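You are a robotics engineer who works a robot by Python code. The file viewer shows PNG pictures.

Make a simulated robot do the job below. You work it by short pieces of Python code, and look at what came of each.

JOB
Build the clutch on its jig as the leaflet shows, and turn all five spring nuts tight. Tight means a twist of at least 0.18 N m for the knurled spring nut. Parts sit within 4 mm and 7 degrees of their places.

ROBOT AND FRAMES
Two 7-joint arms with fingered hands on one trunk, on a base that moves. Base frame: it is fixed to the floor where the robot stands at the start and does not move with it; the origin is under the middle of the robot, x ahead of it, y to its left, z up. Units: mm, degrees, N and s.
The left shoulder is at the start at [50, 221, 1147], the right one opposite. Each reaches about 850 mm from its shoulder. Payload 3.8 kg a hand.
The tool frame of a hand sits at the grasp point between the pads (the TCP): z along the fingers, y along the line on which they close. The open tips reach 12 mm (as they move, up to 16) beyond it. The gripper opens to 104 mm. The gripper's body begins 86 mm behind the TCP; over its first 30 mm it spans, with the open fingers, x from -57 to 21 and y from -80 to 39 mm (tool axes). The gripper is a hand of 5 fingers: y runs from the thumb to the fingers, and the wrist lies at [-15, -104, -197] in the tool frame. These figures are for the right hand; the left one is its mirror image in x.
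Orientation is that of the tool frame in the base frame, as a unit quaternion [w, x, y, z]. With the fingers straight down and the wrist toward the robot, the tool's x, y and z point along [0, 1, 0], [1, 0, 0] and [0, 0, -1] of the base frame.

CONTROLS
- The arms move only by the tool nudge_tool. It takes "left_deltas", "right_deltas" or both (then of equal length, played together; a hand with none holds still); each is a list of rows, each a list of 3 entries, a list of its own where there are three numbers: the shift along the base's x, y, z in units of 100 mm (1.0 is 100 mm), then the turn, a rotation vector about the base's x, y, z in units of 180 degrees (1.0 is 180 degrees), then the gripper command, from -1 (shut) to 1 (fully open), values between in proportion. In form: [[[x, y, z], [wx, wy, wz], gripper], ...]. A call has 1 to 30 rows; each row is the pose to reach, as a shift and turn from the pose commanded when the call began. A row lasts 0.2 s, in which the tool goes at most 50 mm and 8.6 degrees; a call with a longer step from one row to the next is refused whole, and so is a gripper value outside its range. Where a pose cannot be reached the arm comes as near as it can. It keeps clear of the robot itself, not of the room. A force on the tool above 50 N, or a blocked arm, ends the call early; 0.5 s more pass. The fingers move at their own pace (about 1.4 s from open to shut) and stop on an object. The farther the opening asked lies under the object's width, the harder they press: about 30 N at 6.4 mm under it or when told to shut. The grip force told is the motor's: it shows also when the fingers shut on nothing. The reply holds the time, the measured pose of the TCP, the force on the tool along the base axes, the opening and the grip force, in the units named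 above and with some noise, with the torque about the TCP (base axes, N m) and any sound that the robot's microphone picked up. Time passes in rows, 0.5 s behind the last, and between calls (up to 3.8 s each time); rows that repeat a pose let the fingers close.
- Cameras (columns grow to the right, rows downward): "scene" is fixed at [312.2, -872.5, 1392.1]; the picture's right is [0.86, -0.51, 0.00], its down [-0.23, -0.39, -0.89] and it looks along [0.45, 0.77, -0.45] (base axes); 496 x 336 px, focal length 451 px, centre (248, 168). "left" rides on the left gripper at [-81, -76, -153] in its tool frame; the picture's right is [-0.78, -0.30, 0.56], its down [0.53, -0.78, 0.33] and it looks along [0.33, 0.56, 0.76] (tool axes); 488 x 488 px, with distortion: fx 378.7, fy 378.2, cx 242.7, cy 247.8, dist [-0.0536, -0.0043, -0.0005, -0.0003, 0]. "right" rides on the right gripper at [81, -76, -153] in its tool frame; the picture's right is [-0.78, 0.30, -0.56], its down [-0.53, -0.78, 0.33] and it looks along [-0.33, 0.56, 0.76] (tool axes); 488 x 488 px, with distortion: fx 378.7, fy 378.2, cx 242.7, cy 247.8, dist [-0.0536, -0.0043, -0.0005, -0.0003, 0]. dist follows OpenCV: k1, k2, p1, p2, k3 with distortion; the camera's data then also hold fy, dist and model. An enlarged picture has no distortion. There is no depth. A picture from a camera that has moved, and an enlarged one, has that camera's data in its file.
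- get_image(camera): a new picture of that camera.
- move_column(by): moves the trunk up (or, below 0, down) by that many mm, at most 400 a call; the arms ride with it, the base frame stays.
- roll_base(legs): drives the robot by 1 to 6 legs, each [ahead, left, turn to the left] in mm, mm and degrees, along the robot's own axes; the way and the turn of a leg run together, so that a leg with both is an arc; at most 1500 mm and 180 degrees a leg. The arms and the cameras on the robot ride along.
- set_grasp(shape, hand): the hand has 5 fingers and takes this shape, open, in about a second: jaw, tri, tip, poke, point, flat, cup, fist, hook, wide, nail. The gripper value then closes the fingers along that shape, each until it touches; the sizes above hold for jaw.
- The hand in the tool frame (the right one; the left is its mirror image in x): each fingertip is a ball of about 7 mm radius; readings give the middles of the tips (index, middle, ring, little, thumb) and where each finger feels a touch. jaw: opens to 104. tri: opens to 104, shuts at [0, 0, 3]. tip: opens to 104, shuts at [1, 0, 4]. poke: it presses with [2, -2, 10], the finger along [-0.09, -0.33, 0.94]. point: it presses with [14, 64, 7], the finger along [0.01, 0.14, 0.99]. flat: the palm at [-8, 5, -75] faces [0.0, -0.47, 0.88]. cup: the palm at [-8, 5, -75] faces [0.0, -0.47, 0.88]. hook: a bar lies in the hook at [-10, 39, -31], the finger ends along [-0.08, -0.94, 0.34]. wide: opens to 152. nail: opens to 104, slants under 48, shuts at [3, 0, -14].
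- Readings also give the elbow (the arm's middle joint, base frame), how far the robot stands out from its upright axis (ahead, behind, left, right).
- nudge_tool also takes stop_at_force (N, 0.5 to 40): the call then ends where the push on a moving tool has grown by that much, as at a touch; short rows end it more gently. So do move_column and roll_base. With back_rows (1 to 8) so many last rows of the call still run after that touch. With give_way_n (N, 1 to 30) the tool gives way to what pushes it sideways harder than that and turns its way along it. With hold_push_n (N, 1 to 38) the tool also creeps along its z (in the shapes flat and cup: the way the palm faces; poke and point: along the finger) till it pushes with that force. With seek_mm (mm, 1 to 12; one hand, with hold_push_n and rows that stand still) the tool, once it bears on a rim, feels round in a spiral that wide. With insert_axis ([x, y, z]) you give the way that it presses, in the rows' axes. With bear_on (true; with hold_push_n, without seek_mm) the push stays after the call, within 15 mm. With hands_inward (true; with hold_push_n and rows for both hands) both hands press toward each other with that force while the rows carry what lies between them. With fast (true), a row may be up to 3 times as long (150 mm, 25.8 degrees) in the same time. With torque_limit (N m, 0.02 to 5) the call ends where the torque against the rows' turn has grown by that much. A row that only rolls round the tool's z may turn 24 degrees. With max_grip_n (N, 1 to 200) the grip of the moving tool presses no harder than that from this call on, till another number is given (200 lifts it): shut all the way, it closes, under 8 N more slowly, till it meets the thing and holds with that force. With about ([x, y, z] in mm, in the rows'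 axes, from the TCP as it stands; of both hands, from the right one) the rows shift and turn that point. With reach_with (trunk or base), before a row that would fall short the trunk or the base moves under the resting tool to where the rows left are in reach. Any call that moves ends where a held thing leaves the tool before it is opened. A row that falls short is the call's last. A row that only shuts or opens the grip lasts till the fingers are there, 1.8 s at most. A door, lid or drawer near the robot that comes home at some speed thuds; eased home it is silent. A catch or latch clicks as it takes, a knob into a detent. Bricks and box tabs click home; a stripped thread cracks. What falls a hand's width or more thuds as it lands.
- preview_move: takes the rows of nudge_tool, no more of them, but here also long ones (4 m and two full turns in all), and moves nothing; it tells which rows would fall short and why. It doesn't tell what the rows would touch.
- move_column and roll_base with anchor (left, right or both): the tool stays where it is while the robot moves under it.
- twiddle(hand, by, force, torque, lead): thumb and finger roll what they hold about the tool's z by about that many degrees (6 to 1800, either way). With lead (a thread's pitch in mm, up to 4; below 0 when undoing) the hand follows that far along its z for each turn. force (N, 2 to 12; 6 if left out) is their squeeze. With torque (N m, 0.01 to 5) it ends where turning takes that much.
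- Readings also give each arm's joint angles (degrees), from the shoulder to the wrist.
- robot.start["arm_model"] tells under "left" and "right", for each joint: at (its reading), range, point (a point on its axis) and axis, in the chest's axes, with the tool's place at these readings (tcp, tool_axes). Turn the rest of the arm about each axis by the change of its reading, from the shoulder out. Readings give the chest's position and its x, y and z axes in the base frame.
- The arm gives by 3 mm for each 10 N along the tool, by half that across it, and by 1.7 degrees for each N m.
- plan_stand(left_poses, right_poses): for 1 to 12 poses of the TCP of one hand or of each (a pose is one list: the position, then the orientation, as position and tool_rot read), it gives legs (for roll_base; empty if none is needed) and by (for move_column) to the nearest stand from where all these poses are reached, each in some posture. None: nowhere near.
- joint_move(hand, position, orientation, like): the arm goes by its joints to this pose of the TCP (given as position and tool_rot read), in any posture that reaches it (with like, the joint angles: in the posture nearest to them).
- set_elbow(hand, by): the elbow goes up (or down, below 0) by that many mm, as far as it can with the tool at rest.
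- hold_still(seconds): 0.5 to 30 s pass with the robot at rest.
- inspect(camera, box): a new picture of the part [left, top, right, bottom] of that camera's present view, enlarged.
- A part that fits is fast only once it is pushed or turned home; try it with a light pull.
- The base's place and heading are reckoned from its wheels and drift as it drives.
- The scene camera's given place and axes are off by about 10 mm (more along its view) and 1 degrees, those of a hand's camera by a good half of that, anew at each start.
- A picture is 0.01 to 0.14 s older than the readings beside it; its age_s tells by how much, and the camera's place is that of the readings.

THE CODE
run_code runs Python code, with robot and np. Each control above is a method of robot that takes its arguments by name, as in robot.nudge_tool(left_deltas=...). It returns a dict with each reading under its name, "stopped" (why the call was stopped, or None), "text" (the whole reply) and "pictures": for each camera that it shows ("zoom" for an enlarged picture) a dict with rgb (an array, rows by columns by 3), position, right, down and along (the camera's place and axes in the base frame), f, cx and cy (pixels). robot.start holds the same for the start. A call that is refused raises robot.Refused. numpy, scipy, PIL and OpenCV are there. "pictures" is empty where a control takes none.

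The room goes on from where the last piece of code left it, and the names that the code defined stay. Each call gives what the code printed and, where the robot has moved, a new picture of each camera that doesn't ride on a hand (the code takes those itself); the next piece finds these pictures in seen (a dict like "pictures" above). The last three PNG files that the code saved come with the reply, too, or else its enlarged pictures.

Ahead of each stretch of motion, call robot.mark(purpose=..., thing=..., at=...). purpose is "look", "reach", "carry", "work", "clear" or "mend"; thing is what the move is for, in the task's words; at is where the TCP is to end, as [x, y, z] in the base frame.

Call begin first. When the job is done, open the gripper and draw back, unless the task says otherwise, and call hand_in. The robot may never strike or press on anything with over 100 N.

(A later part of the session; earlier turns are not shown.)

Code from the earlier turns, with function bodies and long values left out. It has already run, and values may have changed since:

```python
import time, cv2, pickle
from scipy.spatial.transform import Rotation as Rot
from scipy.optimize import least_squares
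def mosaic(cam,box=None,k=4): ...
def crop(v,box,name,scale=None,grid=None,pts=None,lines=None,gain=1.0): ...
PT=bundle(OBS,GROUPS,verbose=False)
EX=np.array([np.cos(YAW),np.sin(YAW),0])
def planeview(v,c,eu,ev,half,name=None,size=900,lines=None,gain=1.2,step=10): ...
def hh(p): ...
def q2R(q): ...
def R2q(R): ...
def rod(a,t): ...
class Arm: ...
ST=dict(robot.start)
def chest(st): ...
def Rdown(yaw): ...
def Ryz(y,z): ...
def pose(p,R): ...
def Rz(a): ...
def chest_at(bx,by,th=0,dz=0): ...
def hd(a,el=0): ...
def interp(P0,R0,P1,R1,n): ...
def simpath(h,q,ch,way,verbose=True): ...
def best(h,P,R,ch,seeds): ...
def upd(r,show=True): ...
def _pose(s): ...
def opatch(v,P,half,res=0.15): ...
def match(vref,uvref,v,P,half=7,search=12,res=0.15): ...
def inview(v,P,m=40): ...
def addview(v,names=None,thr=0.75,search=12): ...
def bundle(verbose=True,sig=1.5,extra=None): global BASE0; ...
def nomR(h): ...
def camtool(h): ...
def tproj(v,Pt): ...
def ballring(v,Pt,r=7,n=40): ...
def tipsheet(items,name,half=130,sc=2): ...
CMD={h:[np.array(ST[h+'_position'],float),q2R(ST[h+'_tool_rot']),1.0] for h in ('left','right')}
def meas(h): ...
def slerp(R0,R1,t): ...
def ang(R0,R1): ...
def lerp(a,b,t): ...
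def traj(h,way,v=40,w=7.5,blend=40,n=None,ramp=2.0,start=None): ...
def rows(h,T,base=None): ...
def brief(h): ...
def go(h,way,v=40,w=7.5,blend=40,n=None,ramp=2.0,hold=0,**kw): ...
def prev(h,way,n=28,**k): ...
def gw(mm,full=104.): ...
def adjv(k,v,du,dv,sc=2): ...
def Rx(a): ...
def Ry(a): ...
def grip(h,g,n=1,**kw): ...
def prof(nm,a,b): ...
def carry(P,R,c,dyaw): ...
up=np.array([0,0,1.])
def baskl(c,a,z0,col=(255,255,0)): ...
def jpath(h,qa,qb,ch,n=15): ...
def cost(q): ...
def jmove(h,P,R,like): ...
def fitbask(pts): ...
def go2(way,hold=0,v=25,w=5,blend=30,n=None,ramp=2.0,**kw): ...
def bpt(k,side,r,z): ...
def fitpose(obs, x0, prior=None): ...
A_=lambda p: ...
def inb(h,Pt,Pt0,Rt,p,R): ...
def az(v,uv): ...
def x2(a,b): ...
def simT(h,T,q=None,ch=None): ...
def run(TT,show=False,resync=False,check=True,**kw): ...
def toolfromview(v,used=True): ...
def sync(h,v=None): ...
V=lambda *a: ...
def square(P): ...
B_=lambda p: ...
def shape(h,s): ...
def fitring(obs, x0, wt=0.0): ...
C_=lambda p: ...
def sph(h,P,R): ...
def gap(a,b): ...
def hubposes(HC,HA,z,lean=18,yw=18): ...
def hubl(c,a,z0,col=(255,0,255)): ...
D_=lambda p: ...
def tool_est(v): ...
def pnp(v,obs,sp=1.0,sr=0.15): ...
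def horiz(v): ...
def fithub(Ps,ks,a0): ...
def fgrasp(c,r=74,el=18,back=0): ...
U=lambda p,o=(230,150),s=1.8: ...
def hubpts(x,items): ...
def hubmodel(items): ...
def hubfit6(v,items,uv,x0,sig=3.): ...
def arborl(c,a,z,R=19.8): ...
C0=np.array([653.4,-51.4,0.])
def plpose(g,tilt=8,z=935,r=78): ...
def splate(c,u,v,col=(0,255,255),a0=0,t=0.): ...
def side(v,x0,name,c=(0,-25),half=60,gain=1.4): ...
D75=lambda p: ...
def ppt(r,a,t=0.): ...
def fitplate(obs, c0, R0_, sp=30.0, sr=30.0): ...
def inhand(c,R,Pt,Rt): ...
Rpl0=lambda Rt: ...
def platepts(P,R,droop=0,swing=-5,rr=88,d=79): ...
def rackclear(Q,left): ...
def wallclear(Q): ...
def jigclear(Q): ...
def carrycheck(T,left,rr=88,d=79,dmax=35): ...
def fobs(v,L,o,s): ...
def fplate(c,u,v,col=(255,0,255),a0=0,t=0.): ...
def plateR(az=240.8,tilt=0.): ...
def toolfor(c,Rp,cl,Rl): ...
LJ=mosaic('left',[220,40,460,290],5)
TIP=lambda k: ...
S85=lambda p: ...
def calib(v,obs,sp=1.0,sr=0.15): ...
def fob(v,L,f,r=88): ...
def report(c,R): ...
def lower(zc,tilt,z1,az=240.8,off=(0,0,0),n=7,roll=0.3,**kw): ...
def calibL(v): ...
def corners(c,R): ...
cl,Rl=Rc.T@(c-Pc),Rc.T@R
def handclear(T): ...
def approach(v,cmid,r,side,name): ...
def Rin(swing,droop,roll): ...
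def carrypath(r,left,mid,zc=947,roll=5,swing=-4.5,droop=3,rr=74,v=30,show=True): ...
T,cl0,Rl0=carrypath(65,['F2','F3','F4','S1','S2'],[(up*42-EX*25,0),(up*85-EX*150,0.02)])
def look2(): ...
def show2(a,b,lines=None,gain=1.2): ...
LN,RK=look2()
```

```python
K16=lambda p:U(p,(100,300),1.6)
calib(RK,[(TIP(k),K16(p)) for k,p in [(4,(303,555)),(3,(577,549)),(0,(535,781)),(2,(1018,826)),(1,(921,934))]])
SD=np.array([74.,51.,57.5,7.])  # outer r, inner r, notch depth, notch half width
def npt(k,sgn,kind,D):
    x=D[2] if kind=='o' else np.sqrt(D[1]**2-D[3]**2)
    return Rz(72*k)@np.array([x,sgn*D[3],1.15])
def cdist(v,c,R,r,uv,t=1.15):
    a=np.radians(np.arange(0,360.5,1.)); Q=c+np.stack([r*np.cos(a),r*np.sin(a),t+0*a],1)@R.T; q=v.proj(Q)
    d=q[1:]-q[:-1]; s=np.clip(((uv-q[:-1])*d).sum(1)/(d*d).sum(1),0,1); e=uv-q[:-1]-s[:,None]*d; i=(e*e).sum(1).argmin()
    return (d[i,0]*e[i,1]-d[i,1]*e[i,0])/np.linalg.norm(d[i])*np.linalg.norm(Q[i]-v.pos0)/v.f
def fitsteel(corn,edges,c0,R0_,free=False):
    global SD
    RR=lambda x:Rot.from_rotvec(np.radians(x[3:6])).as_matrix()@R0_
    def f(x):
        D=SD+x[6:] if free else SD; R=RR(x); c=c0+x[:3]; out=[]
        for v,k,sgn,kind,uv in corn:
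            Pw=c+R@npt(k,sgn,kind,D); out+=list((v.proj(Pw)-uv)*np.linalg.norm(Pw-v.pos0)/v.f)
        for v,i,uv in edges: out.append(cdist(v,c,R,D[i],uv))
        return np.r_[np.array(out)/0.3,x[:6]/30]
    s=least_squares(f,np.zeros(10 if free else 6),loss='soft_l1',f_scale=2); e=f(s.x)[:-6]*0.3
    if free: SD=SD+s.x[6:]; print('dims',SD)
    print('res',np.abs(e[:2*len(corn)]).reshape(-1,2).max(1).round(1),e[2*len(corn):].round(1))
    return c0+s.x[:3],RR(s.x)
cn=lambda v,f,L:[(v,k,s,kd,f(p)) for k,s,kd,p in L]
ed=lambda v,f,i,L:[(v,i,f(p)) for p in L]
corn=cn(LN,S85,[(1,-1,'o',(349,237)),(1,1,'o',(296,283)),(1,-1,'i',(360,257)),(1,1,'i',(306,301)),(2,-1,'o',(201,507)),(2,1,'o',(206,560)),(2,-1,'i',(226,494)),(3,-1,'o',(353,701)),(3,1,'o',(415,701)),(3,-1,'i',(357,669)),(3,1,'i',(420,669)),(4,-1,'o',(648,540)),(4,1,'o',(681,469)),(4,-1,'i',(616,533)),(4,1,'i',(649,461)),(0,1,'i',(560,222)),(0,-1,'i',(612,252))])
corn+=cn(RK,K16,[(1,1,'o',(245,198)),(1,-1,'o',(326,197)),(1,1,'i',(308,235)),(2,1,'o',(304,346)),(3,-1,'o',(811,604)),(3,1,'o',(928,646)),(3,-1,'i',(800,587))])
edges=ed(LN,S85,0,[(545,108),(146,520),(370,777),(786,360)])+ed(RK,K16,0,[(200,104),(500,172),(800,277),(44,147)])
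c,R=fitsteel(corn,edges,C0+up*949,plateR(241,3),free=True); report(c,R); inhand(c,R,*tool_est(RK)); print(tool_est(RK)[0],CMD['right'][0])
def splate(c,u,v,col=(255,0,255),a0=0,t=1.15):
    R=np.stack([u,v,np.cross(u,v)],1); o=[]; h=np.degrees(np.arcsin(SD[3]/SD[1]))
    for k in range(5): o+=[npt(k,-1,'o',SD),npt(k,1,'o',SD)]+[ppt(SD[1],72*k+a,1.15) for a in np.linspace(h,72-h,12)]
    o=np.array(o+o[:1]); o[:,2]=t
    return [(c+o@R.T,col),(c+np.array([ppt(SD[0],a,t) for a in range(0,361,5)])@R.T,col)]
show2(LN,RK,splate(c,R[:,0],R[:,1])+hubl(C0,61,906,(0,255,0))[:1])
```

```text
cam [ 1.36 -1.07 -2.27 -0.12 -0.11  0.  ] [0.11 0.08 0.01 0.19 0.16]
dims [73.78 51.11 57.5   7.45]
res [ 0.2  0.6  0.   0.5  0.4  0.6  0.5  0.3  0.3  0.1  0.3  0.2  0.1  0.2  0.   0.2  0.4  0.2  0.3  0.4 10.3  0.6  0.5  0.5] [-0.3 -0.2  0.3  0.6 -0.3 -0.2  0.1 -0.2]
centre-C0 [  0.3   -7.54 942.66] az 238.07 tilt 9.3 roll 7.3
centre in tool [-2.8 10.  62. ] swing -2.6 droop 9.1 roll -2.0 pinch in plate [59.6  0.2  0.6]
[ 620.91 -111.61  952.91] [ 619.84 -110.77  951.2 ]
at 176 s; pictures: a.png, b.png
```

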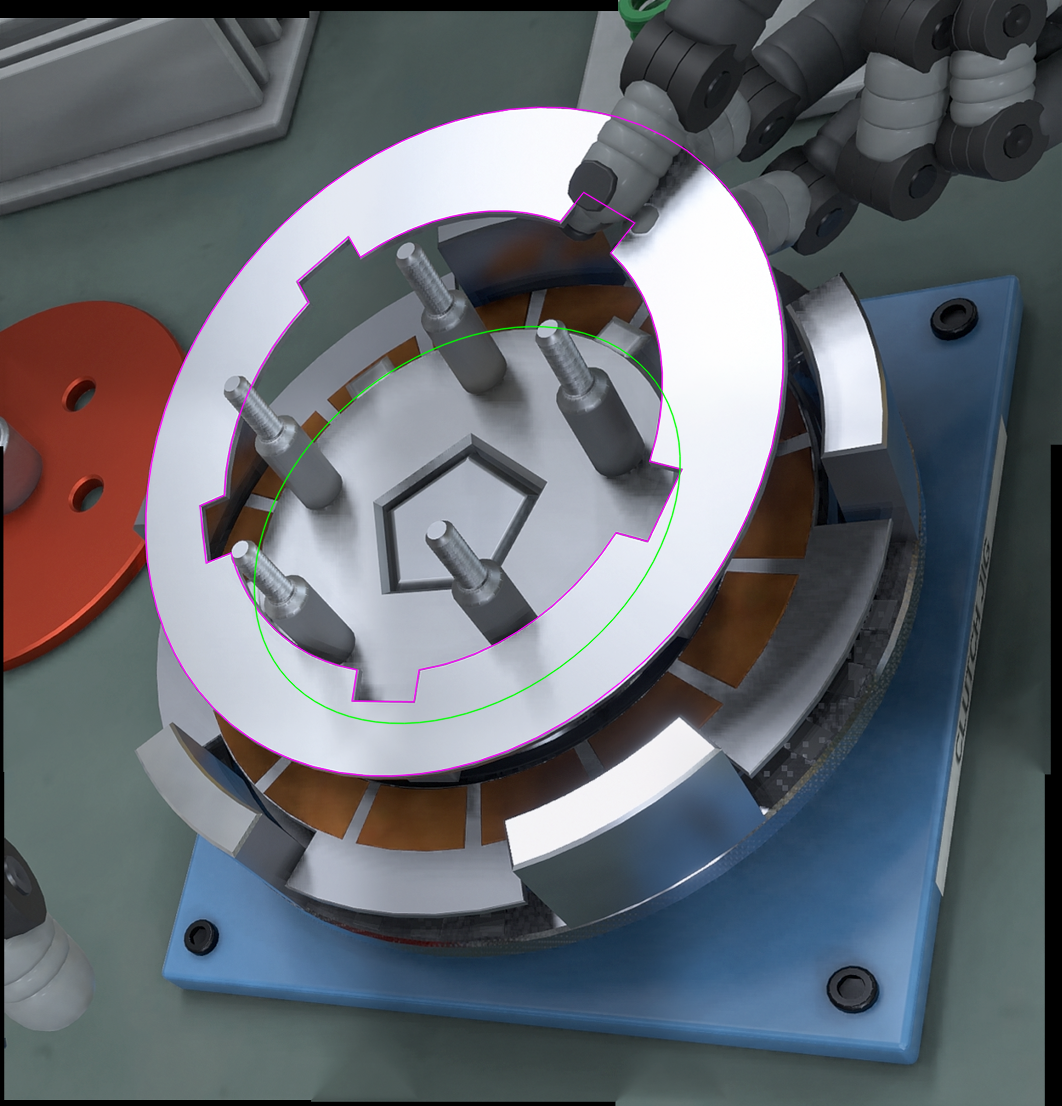

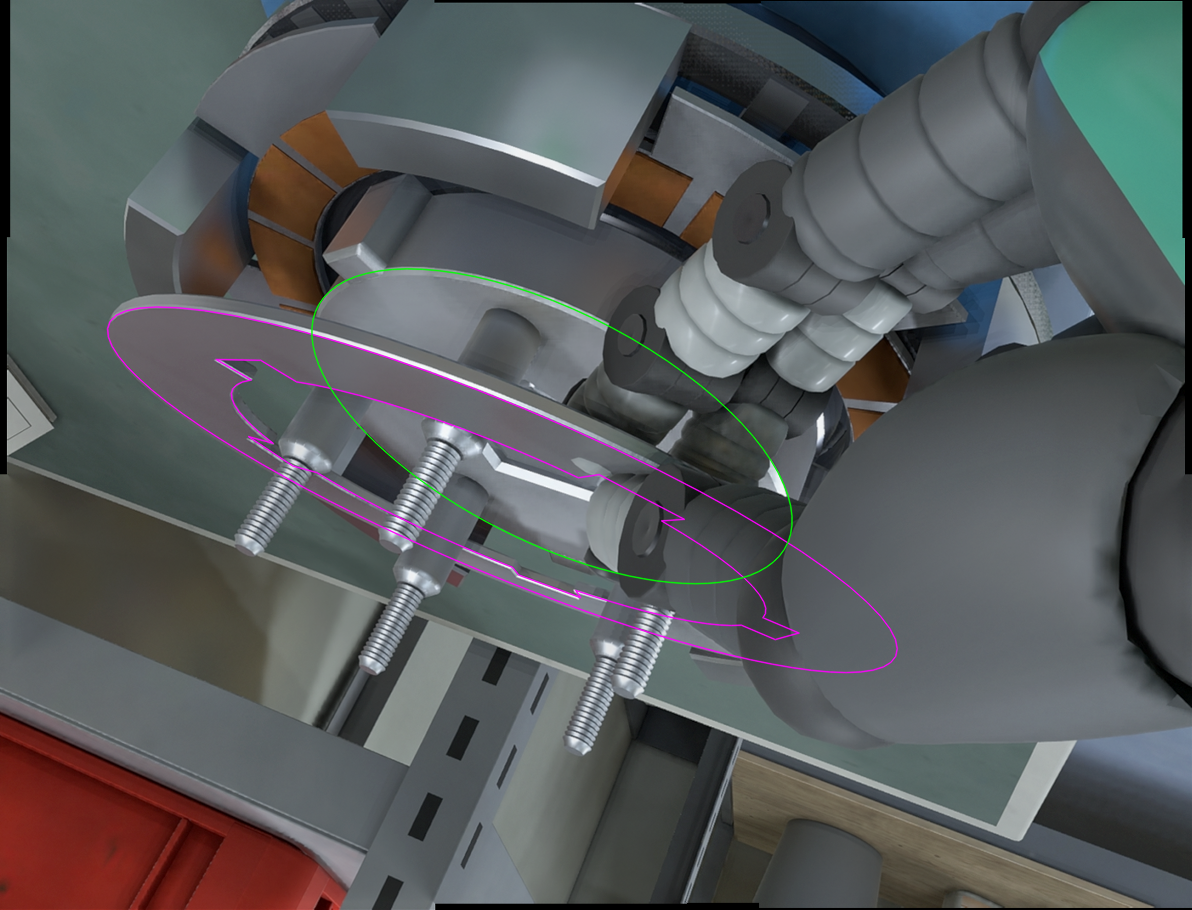

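```python
def attach(c,R):
    global cl,Rl
    Pc,Rc,_=CMD['right']; cl,Rl=Rc.T@(c-Pc),Rc.T@R
def pp(z,tilt,roll=0,az=241.,fwd=0.,side=0.): return (*toolfor(C0+hd(61)*fwd+hd(151)*side+up*z,plateR(az,tilt)@Rx(roll),cl,Rl),None)
attach(c,R)
r=go('right',[pp(941,10,1,fwd=1.0),pp(936,11.5,0,fwd=1.3)],v=10,w=3,n=5,blend=2,stop_at_force=4); print(ST['right_fingertips'])
LO,RL=look2(); calibL(LO); c1=C0+hd(61)*1.3+up*936; R1=plateR(241,11.5); show2(LO,RL,splate(c1,R1[:,0],R1[:,1]))
```

```text
> right_touch: [[8.8, 1.6, 4.5], [-7.7, 1.6, 3.7], -, -, [0.4, -2.4, 1.8]]
right t=177.5 P [ 623.4 -103.6  948.5] cmd [ 622.89 -103.3   947.09] dang 0.2 F [-0.2, -0.5, 0.4] M [-0.13, 0.1, 0.03] w 0.0 gf 29.9 q [2, 15, -9, 120, 49, -76, 143]
[[10.3, 4.7, 4.1], [-7.9, 5.0, 2.9], [-24.8, -4.5, -65.4], [-36.5, -6.6, -71.2], [1.0, -6.7, 3.5]]
cam [-0.2   1.76 -2.41 -0.42 -0.12 -0.02] [0.19 0.22 0.29 0.48 0.19 0.71 0.26 1.38]
at 178 s; pictures: scene, a.png, b.png
```

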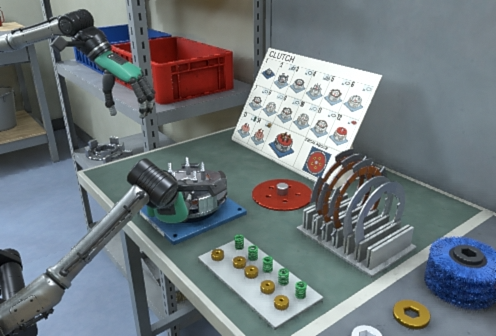

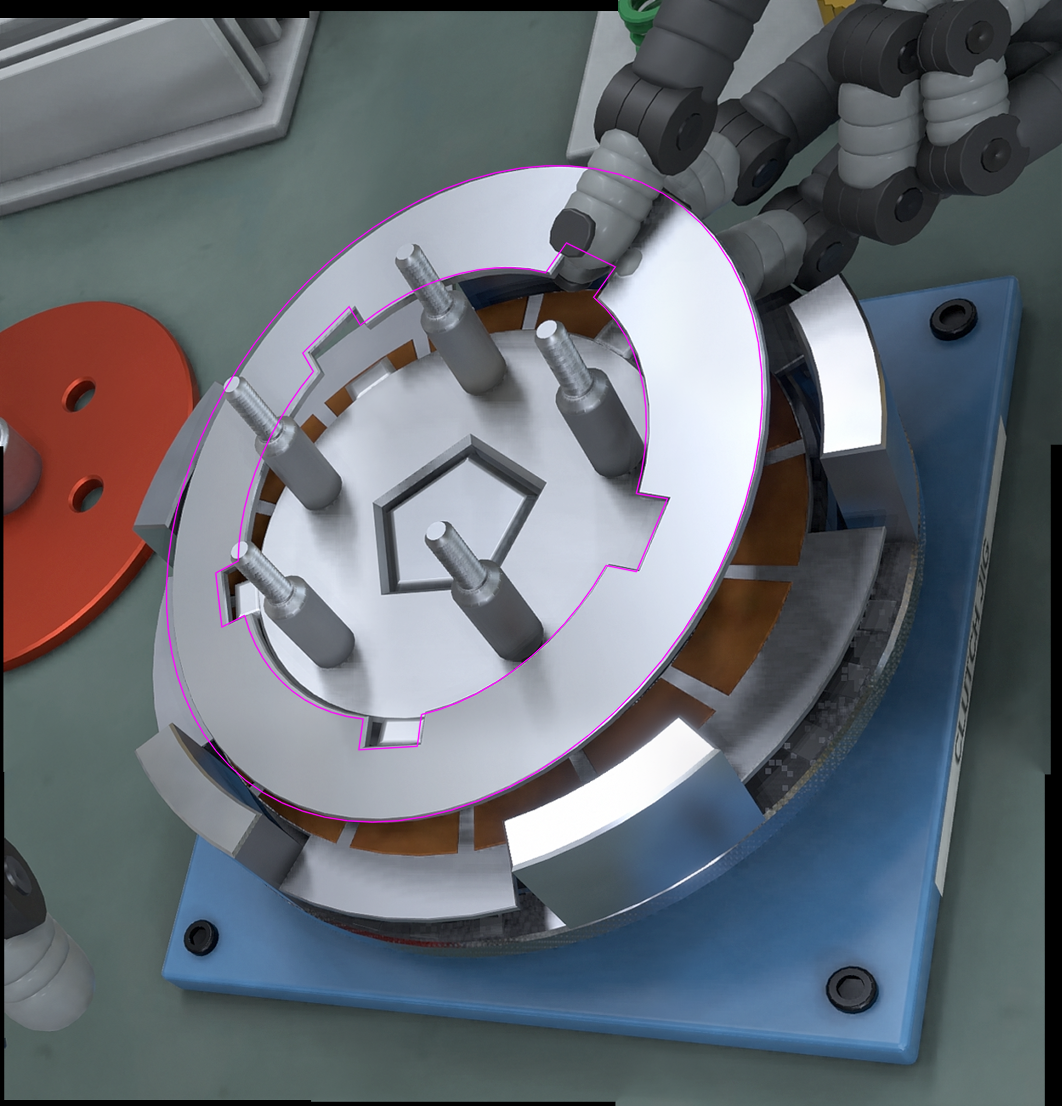

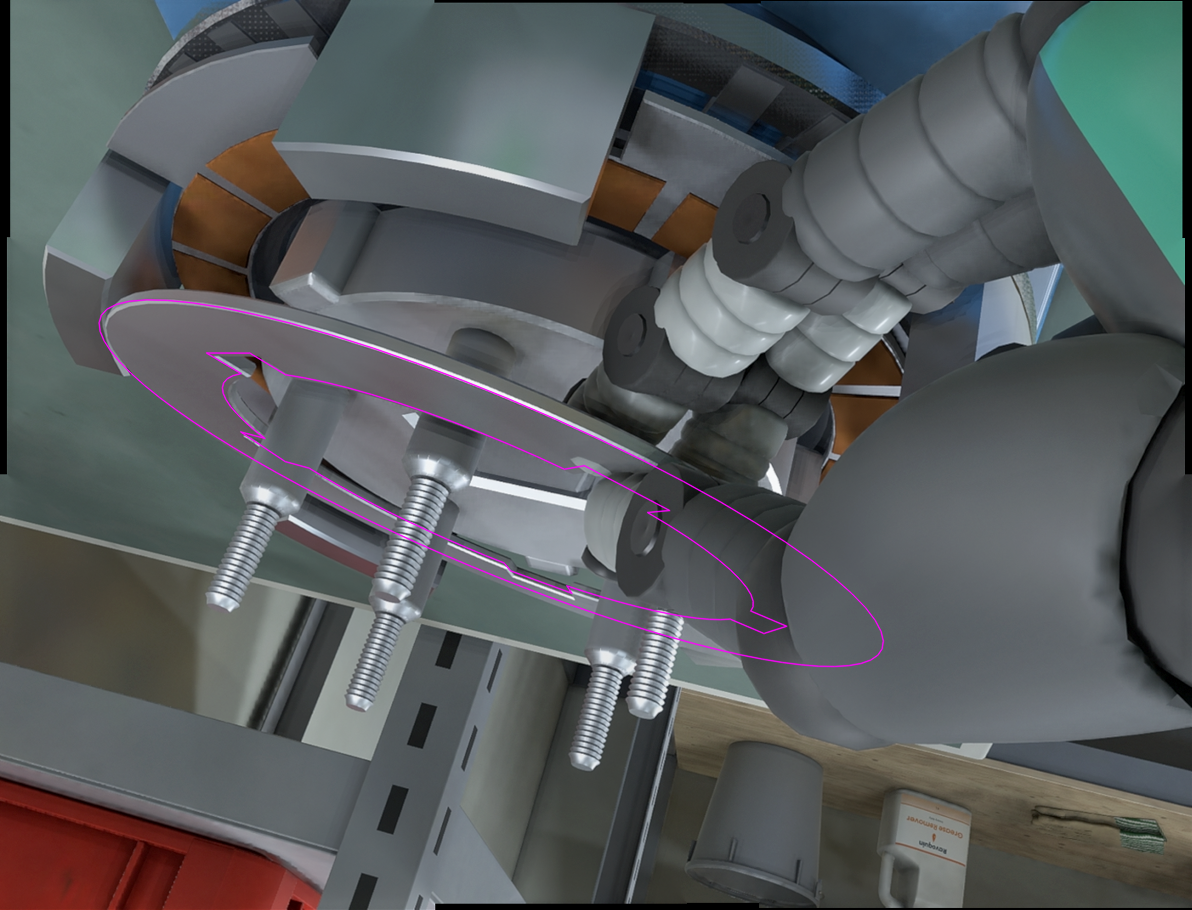

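```python
r=go('right',[pp(925.5,12.5,0.5,fwd=1.3)],n=5,stop_at_force=4); print(ST['right_fingertips'])
LP,RM=look2(); calibL(LP); c1=C0+hd(61)*1.3+up*925.5; R1=plateR(241,12.5); show2(LP,RM)
```

```text
> right_touch: [[7.5, 1.2, 4.7], [-10.1, 0.5, 3.2], -, -, [-0.3, -1.6, 1.8]]
  > stopped in row 4 (right hand): the force on the tool changed by as much as was asked; the commanded pose now lies on the row's line, as far along as the tool got
STOPPED: stopped in row 4 (right hand): the force on the tool changed by as much as was asked; the commanded pose now lies on the row's line, as far along as the tool got
right t=178.7 P [ 620.8 -104.2  948.1] cmd [ 620.8 -104.2  948.1] dang 0.0 F [1.2, -0.1, -0.2] M [-0.09, 0.03, -0.02] w 0.0 gf 29.3 q [3, 15, -9, 120, 48, -77, 144]
[[8.8, 4.8, 4.7], [-10.8, 5.6, 2.6], [-24.8, -4.5, -65.4], [-36.5, -6.6, -71.2], [0.1, -6.2, 3.0]]
cam [-0.45  1.8  -2.27 -0.42 -0.13 -0.03] [0.19 0.24 0.31 0.46 0.17 0.72 0.24 1.42]
at 179 s; pictures: scene, a.png, b.png
```

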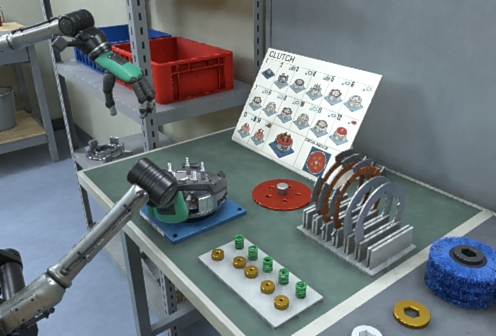

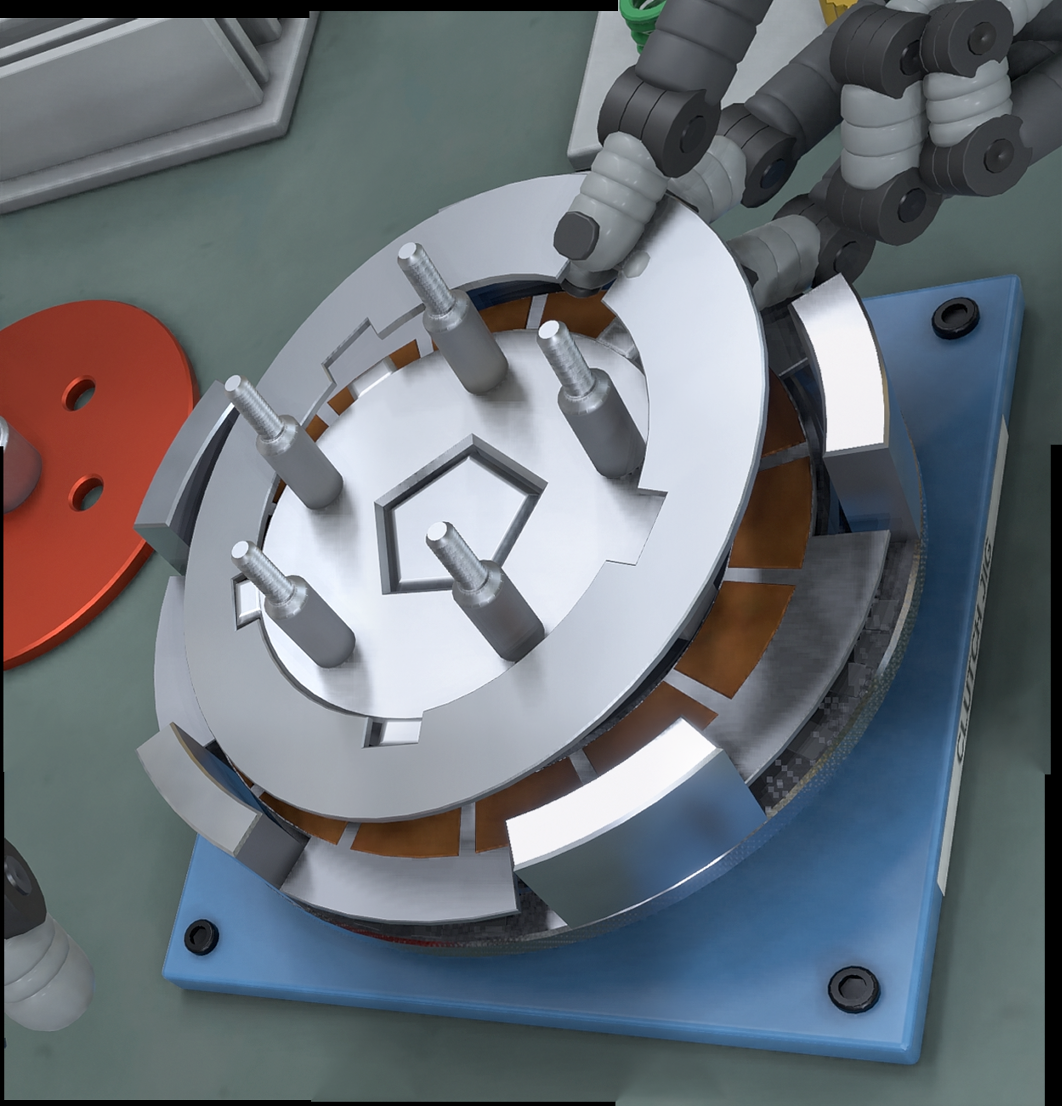

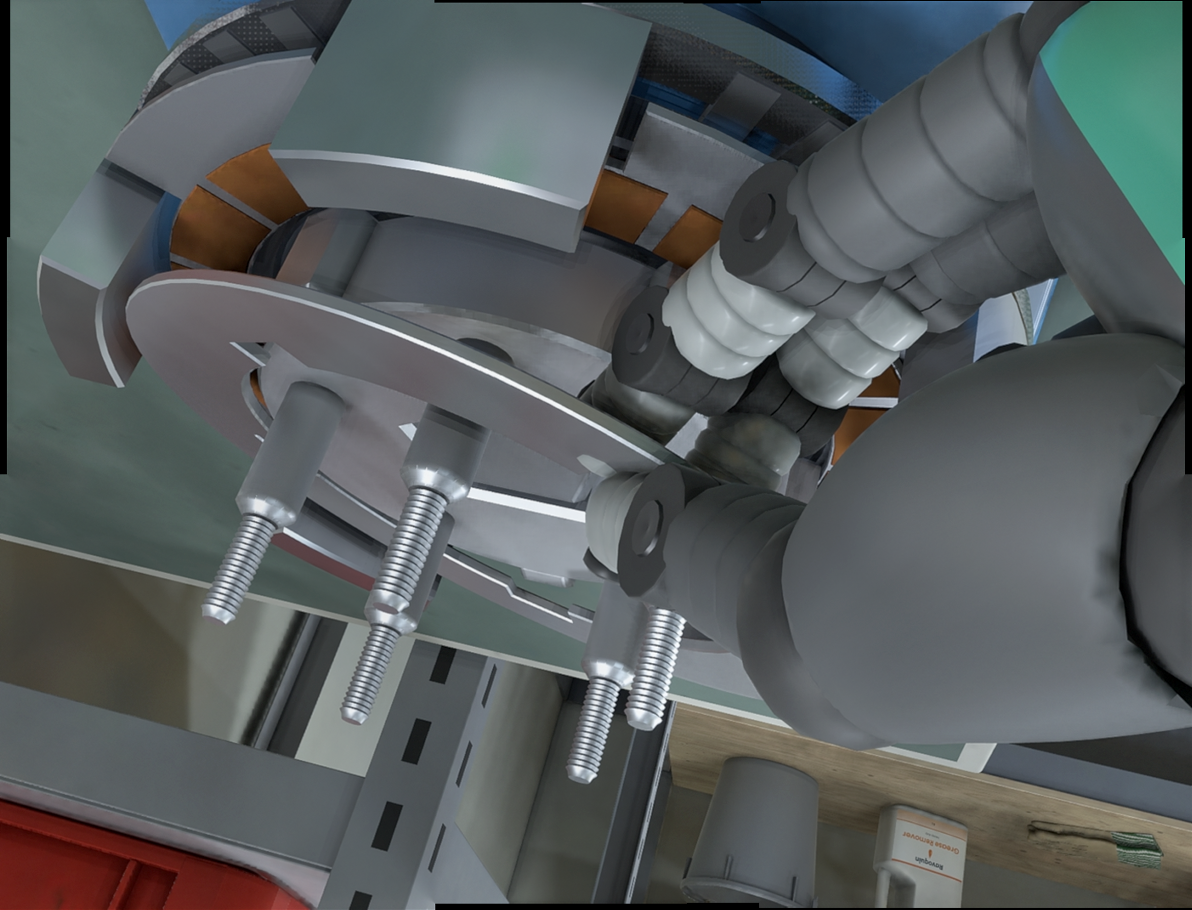

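```python
REF=[(TIP(k),S85(p)) for k,p in [(0,(240,549)),(1,(435,528)),(2,(546,327)),(3,(406,249)),(4,(231,383))]]+[(PT['jC'],S85((953,317))),(PT['jD'],S85((852,988))),(PT['jA'],S85((201,936)))]
def track(ref,uv,v,h=13,s=14):
    x,y=np.round(uv).astype(int); g=lambda im:cv2.cvtColor(im,cv2.COLOR_RGB2GRAY).astype(np.float32)
    t=g(ref.img[y-h:y+h+1,x-h:x+h+1]); w=g(v.img[y-h-s:y+h+s+1,x-h-s:x+h+s+1])
    m=cv2.matchTemplate(w,t,cv2.TM_CCOEFF_NORMED); j,i=np.unravel_index(m.argmax(),m.shape)
    if not(0<i<2*s and 0<j<2*s): return uv,0
    dx=0.5*(m[j,i-1]-m[j,i+1])/(m[j,i-1]-2*m[j,i]+m[j,i+1]); dy=0.5*(m[j-1,i]-m[j+1,i])/(m[j-1,i]-2*m[j,i]+m[j+1,i])
    return uv+[i-s+dx,j-s+dy],m.max()
def calibL(v):
    tr=[(P,*track(LJ,uv,v),uv) for P,uv in REF]; ok=[t for t in tr if t[2]>0.8]
    sh=np.median([t[1]-t[3] for t in ok],0); print('shift',sh.round(1),len(ok))
    d=pnp(v,[(P,u if (m>0.8 and np.linalg.norm(u-u0-sh)<2.5) else u0+sh) for P,u,m,u0 in tr])
calibL(LP)
crop(LP,[200,180,950,1000],'a.png',1.4,gain=1.0)
crop(RM,[100,300,900,950],'b.png',1.5,gain=1.1)
```

```text
shift [ 1.8 -0.2] 7
at 179 s; pictures: a.png, b.png
```

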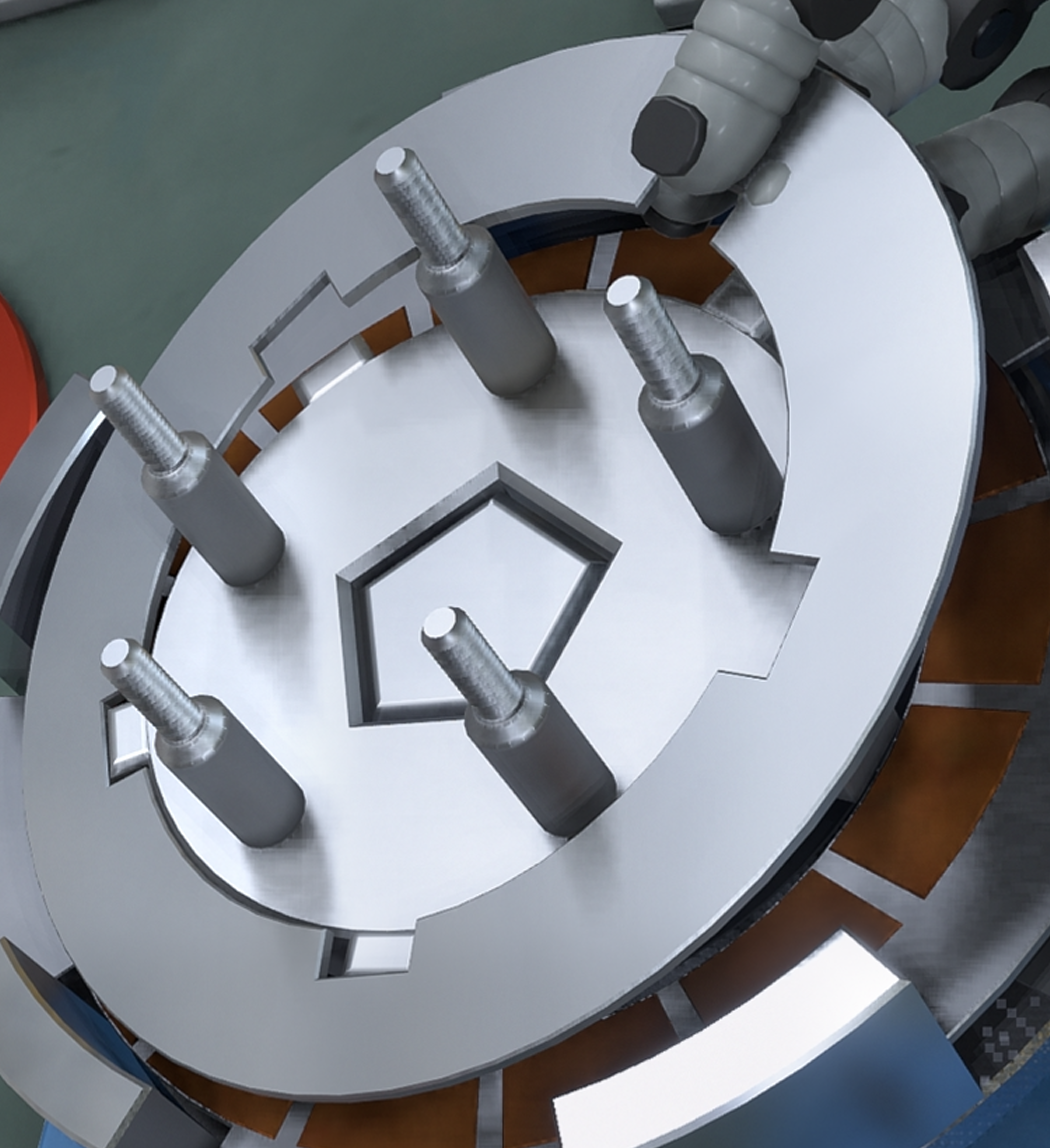

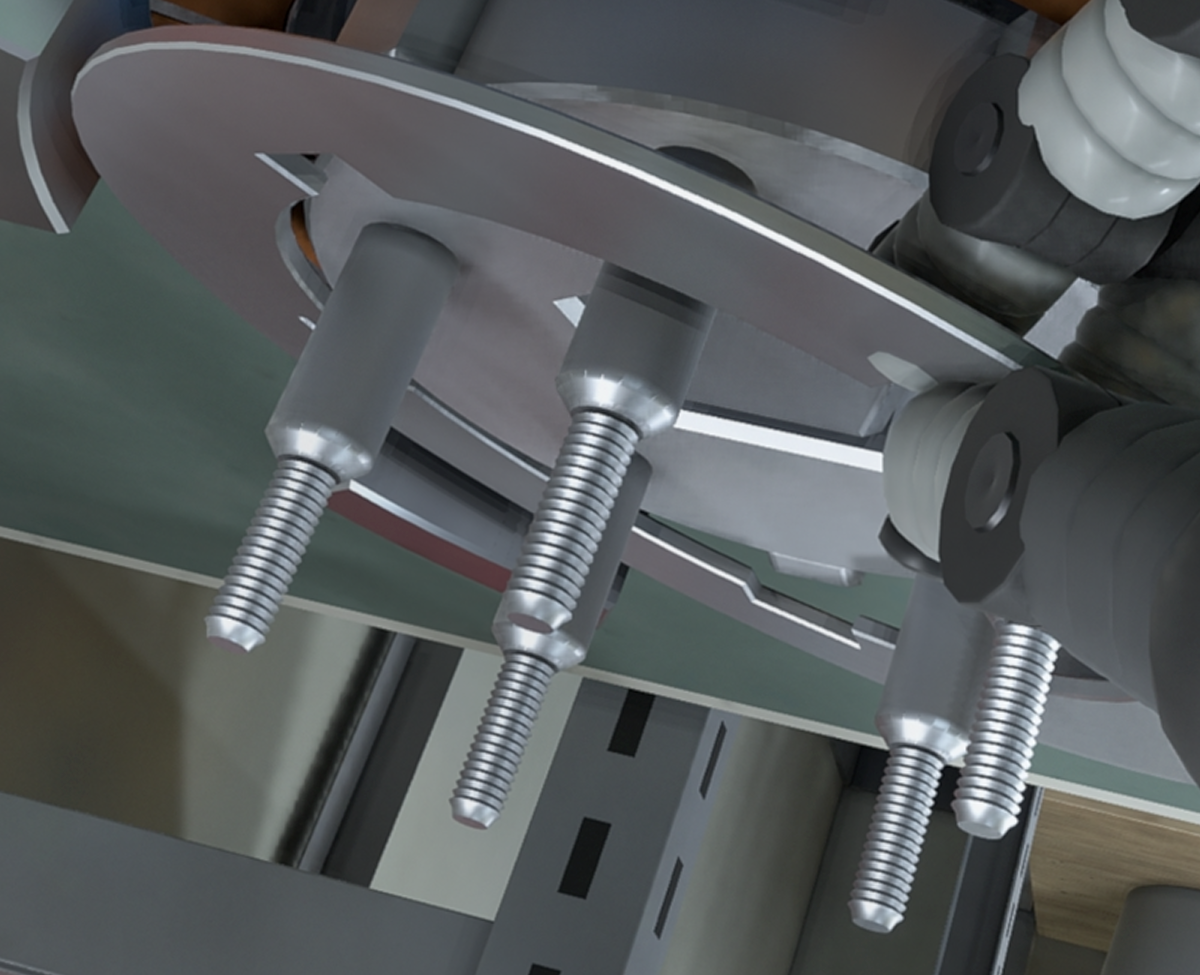

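```python
L14=lambda p:U(p,(200,180),1.4); K15=lambda p:U(p,(100,300),1.5)
calib(RM,[(TIP(k),K15(p)) for k,p in [(4,(231,646)),(3,(533,624)),(0,(473,823)),(2,(982,831)),(1,(873,927))]])
corn=cn(LP,L14,[(1,-1,'o',(326,270)),(1,1,'o',(251,348)),(2,-1,'o',(100,698)),(2,1,'o',(107,785)),(3,-1,'o',(315,979)),(3,1,'o',(409,972)),(3,1,'i',(416,919)),(4,-1,'o',(766,679)),(4,1,'o',(818,558)),(4,-1,'i',(718,672)),(4,1,'i',(771,550)),(0,1,'i',(637,205)),(0,-1,'i',(711,241))])
corn+=cn(RM,K15,[(1,1,'o',(255,154)),(1,-1,'o',(334,154)),(2,1,'o',(299,318)),(3,-1,'o',(752,601)),(3,1,'o',(859,648))])
edges=ed(RM,K15,0,[(200,52),(500,126),(800,255),(72,100)])
c,R=fitsteel(corn,edges,C0+up*936,plateR(241,11)); report(c,R); inhand(c,R,*tool_est(RM)); print(tool_est(RM)[0],CMD['right'][0])
def notches(c,R):
    for k in range(5):
        a=241+72*k; s=''
        for sgn in(-1,1):
            p=c+R@(npt(k,sgn,'o',SD)*[1,1,-1])-C0; s+=' rad %.1f tan %.1f z %.1f |'%(p@hd(a),p@hd(a+90),p[2])
        p=c+R@ppt(SD[1],72*k+36,-1.15)-C0; print(a%360,s,' next arc r %.1f z %.1f'%(np.hypot(p[0],p[1]),p[2]))
notches(c,R)
Pt,Rt=tool_est(RM)
for nm,t in zip(['index','middle','ring','little','thumb'],ST['right_fingertips']):
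    p=Pt+Rt@t-C0; print(nm,'r %.1f az %.1f z %.1f'%(np.hypot(p[0],p[1]),np.degrees(np.arctan2(p[1],p[0]))%360,p[2]))
```

```text
cam [ 1.08 -2.25 -1.3  -0.16  0.02  0.06] [0.07 0.12 0.05 0.04 0.15]
res [0.2 0.5 0.2 0.1 0.1 0.3 0.1 0.1 0.2 0.2 0.3 0.2 0.1 0.3 0.2 9.2 0.3 0.4] [-0.3 -0.2 -0.1  0. ]
centre-C0 [  0.1    0.24 933.75] az 240.95 tilt 11.1 roll -4.2
centre in tool [-3.8  9.2 63. ] swing -2.6 droop 8.0 roll 2.5 pinch in plate [60.5  1.   0.8]
[ 623.94 -106.27  946.28] [ 620.8 -104.2  948.1]
241  rad 56.3 tan -7.6 z 944.2 | rad 56.5 tan 7.3 z 943.1 |  next arc r 50.7 z 938.4
313  rad 57.3 tan -7.8 z 933.5 | rad 57.4 tan 6.7 z 930.5 |  next arc r 50.6 z 926.0
25  rad 56.3 tan -8.1 z 921.6 | rad 56.3 tan 6.8 z 920.8 |  next arc r 50.2 z 922.8
97  rad 57.1 tan -7.2 z 924.9 | rad 57.4 tan 7.5 z 927.5 |  next arc r 51.2 z 933.2
169  rad 57.1 tan -8.5 z 938.9 | rad 57.1 tan 6.2 z 941.3 |  next arc r 50.1 z 942.8
index r 59.1 az 250.5 z 941.0
middle r 60.2 az 231.5 z 940.8
ring r 128.8 az 228.9 z 955.1
little r 136.7 az 224.4 z 957.8
thumb r 59.0 az 242.2 z 952.3
at 179 s; pictures: none, as the robot has not moved
```

```python
attach(c,R)
r=go('right',[pp(934,11.5,-1.5,fwd=1.8,side=0.1),pp(927.7,14.5,1.0,fwd=2.0,side=0.1)],v=10,w=3,n=6,blend=2,stop_at_force=4); print(ST['right_fingertips'])
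LQ,RN=look2(); calibL(LQ)
crop(LQ,[200,180,950,1000],'a.png',1.4,gain=1.0)
crop(RN,[100,300,900,950],'b.png',1.5,gain=1.1)
```

```text
> right_touch: [[9.0, 1.3, 5.3], [-7.7, 1.0, 4.7], -, -, [0.3, -0.5, 2.0]]
  > stopped in row 5 (right hand): the force on the tool changed by as much as was asked; the commanded pose now lies on the row's line, as far along as the tool got
STOPPED: stopped in row 5 (right hand): the force on the tool changed by as much as was asked; the commanded pose now lies on the row's line, as far along as the tool got
right t=180.3 P [ 622.1 -102.6  947.2] cmd [ 622.1 -102.6  947.2] dang 0.0 F [-1.0, -0.8, -0.1] M [-0.09, 0.11, -0.01] w 0.0 gf 29.9 q [4, 16, -10, 120, 46, -77, 143]
[[8.8, 5.5, 3.8], [-7.5, 5.2, 3.1], [-24.8, -4.5, -65.4], [-36.5, -6.6, -71.2], [1.5, -6.6, 3.2]]
shift [-1.1  1.6] 6
at 180 s; pictures: scene, a.png, b.png
```

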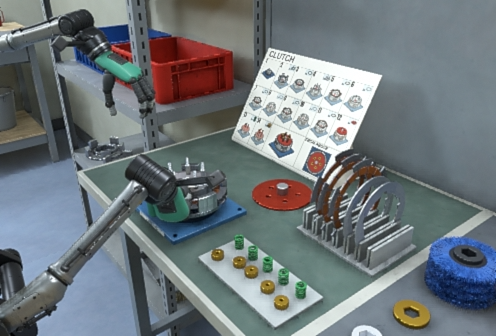

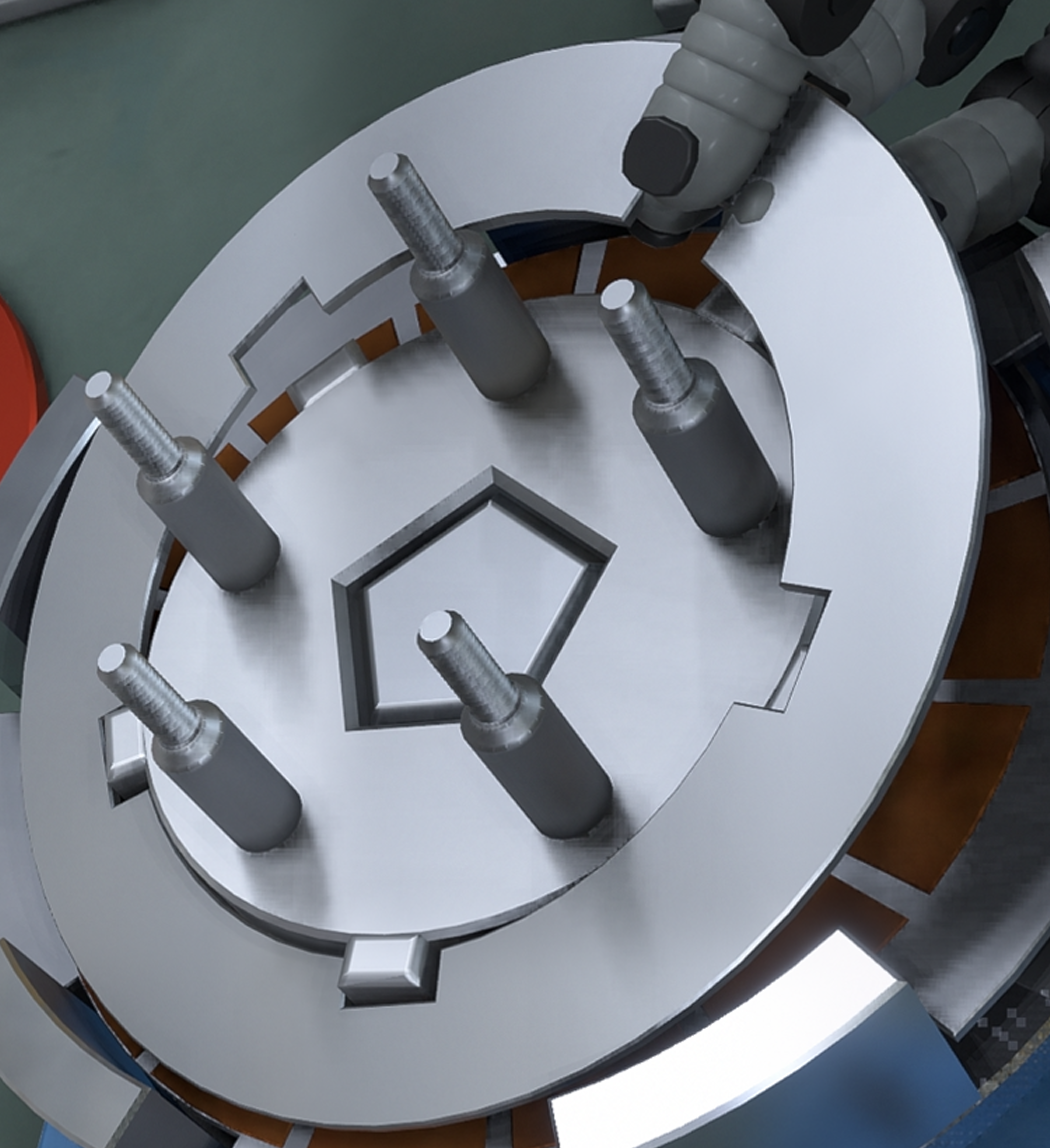

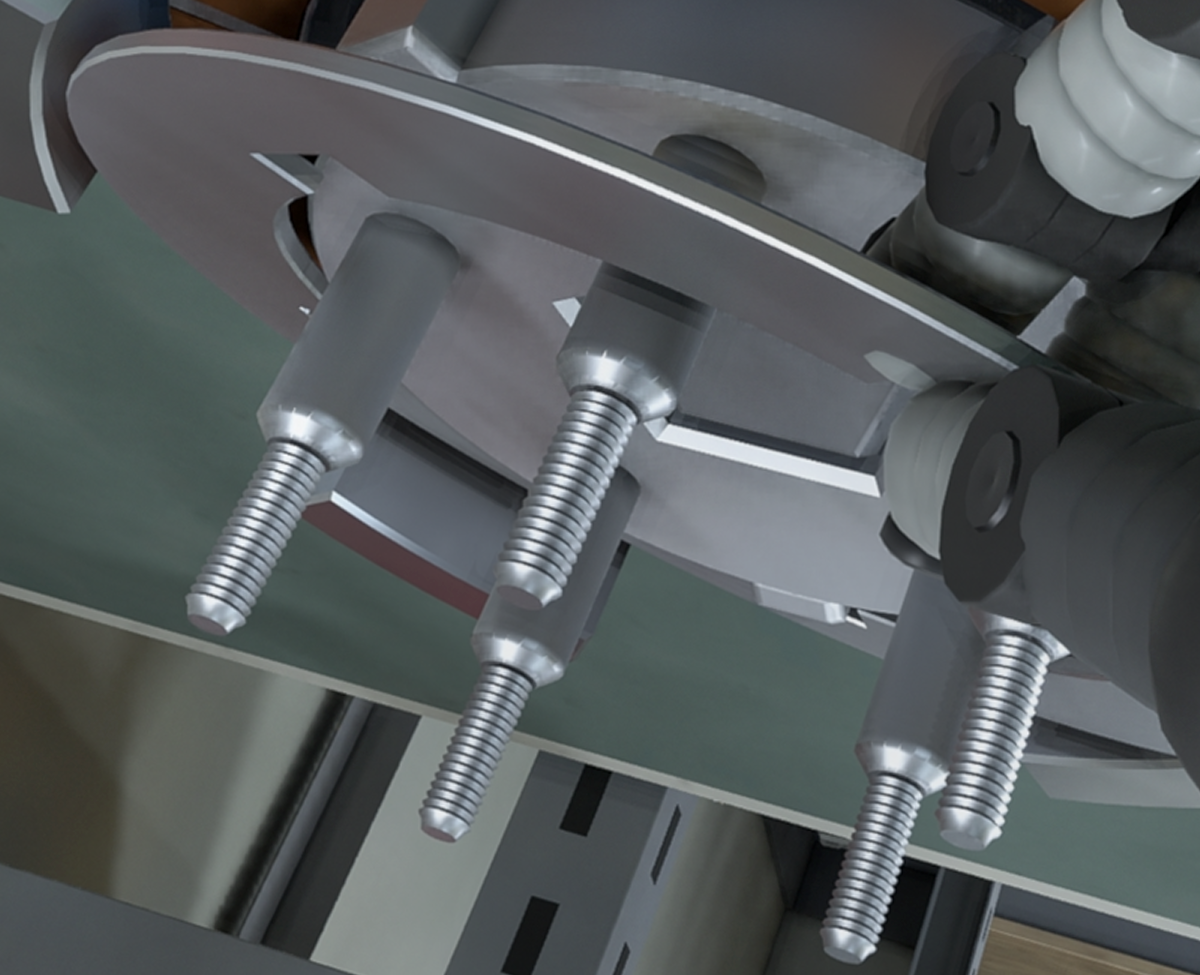

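```python
P,R,_=CMD['right']; g7=gw(7)
Pa=P+up*2.5; Pb=P+hd(241)*46-up*4
robot.mark(purpose='clear',thing='steel plate',at=[float(a) for a in Pb])
T=[(Pa,R,g7)]+traj('right',[(Pa+hd(241)*8,R,g7),(Pb,R,g7)],n=7,blend=4,start=(Pa,R,g7))
r=run({'right':T}); print(ST['right_fingertips'])
LR,RO_=look2(); calibL(LR); show2(LR,RO_)
```

```text
right t=182.4 P [ 600.1 -142.4  945. ] cmd [ 599.8  -142.83  943.2 ] dang 0.9 F [-0.1, 0.1, 1.1] M [0.04, -0.01, -0.01] w 9.3 gf 0.0 q [-3, 19, -4, 125, 51, -77, 139]
[[9.0, 10.5, 4.0], [-9.2, 10.6, 4.5], [-25.2, -8.1, -57.3], [-37.1, -9.0, -64.4], [-0.1, -11.8, 2.8]]
shift [-1.4  1.5] 6
at 182 s; pictures: scene, a.png, b.png
```

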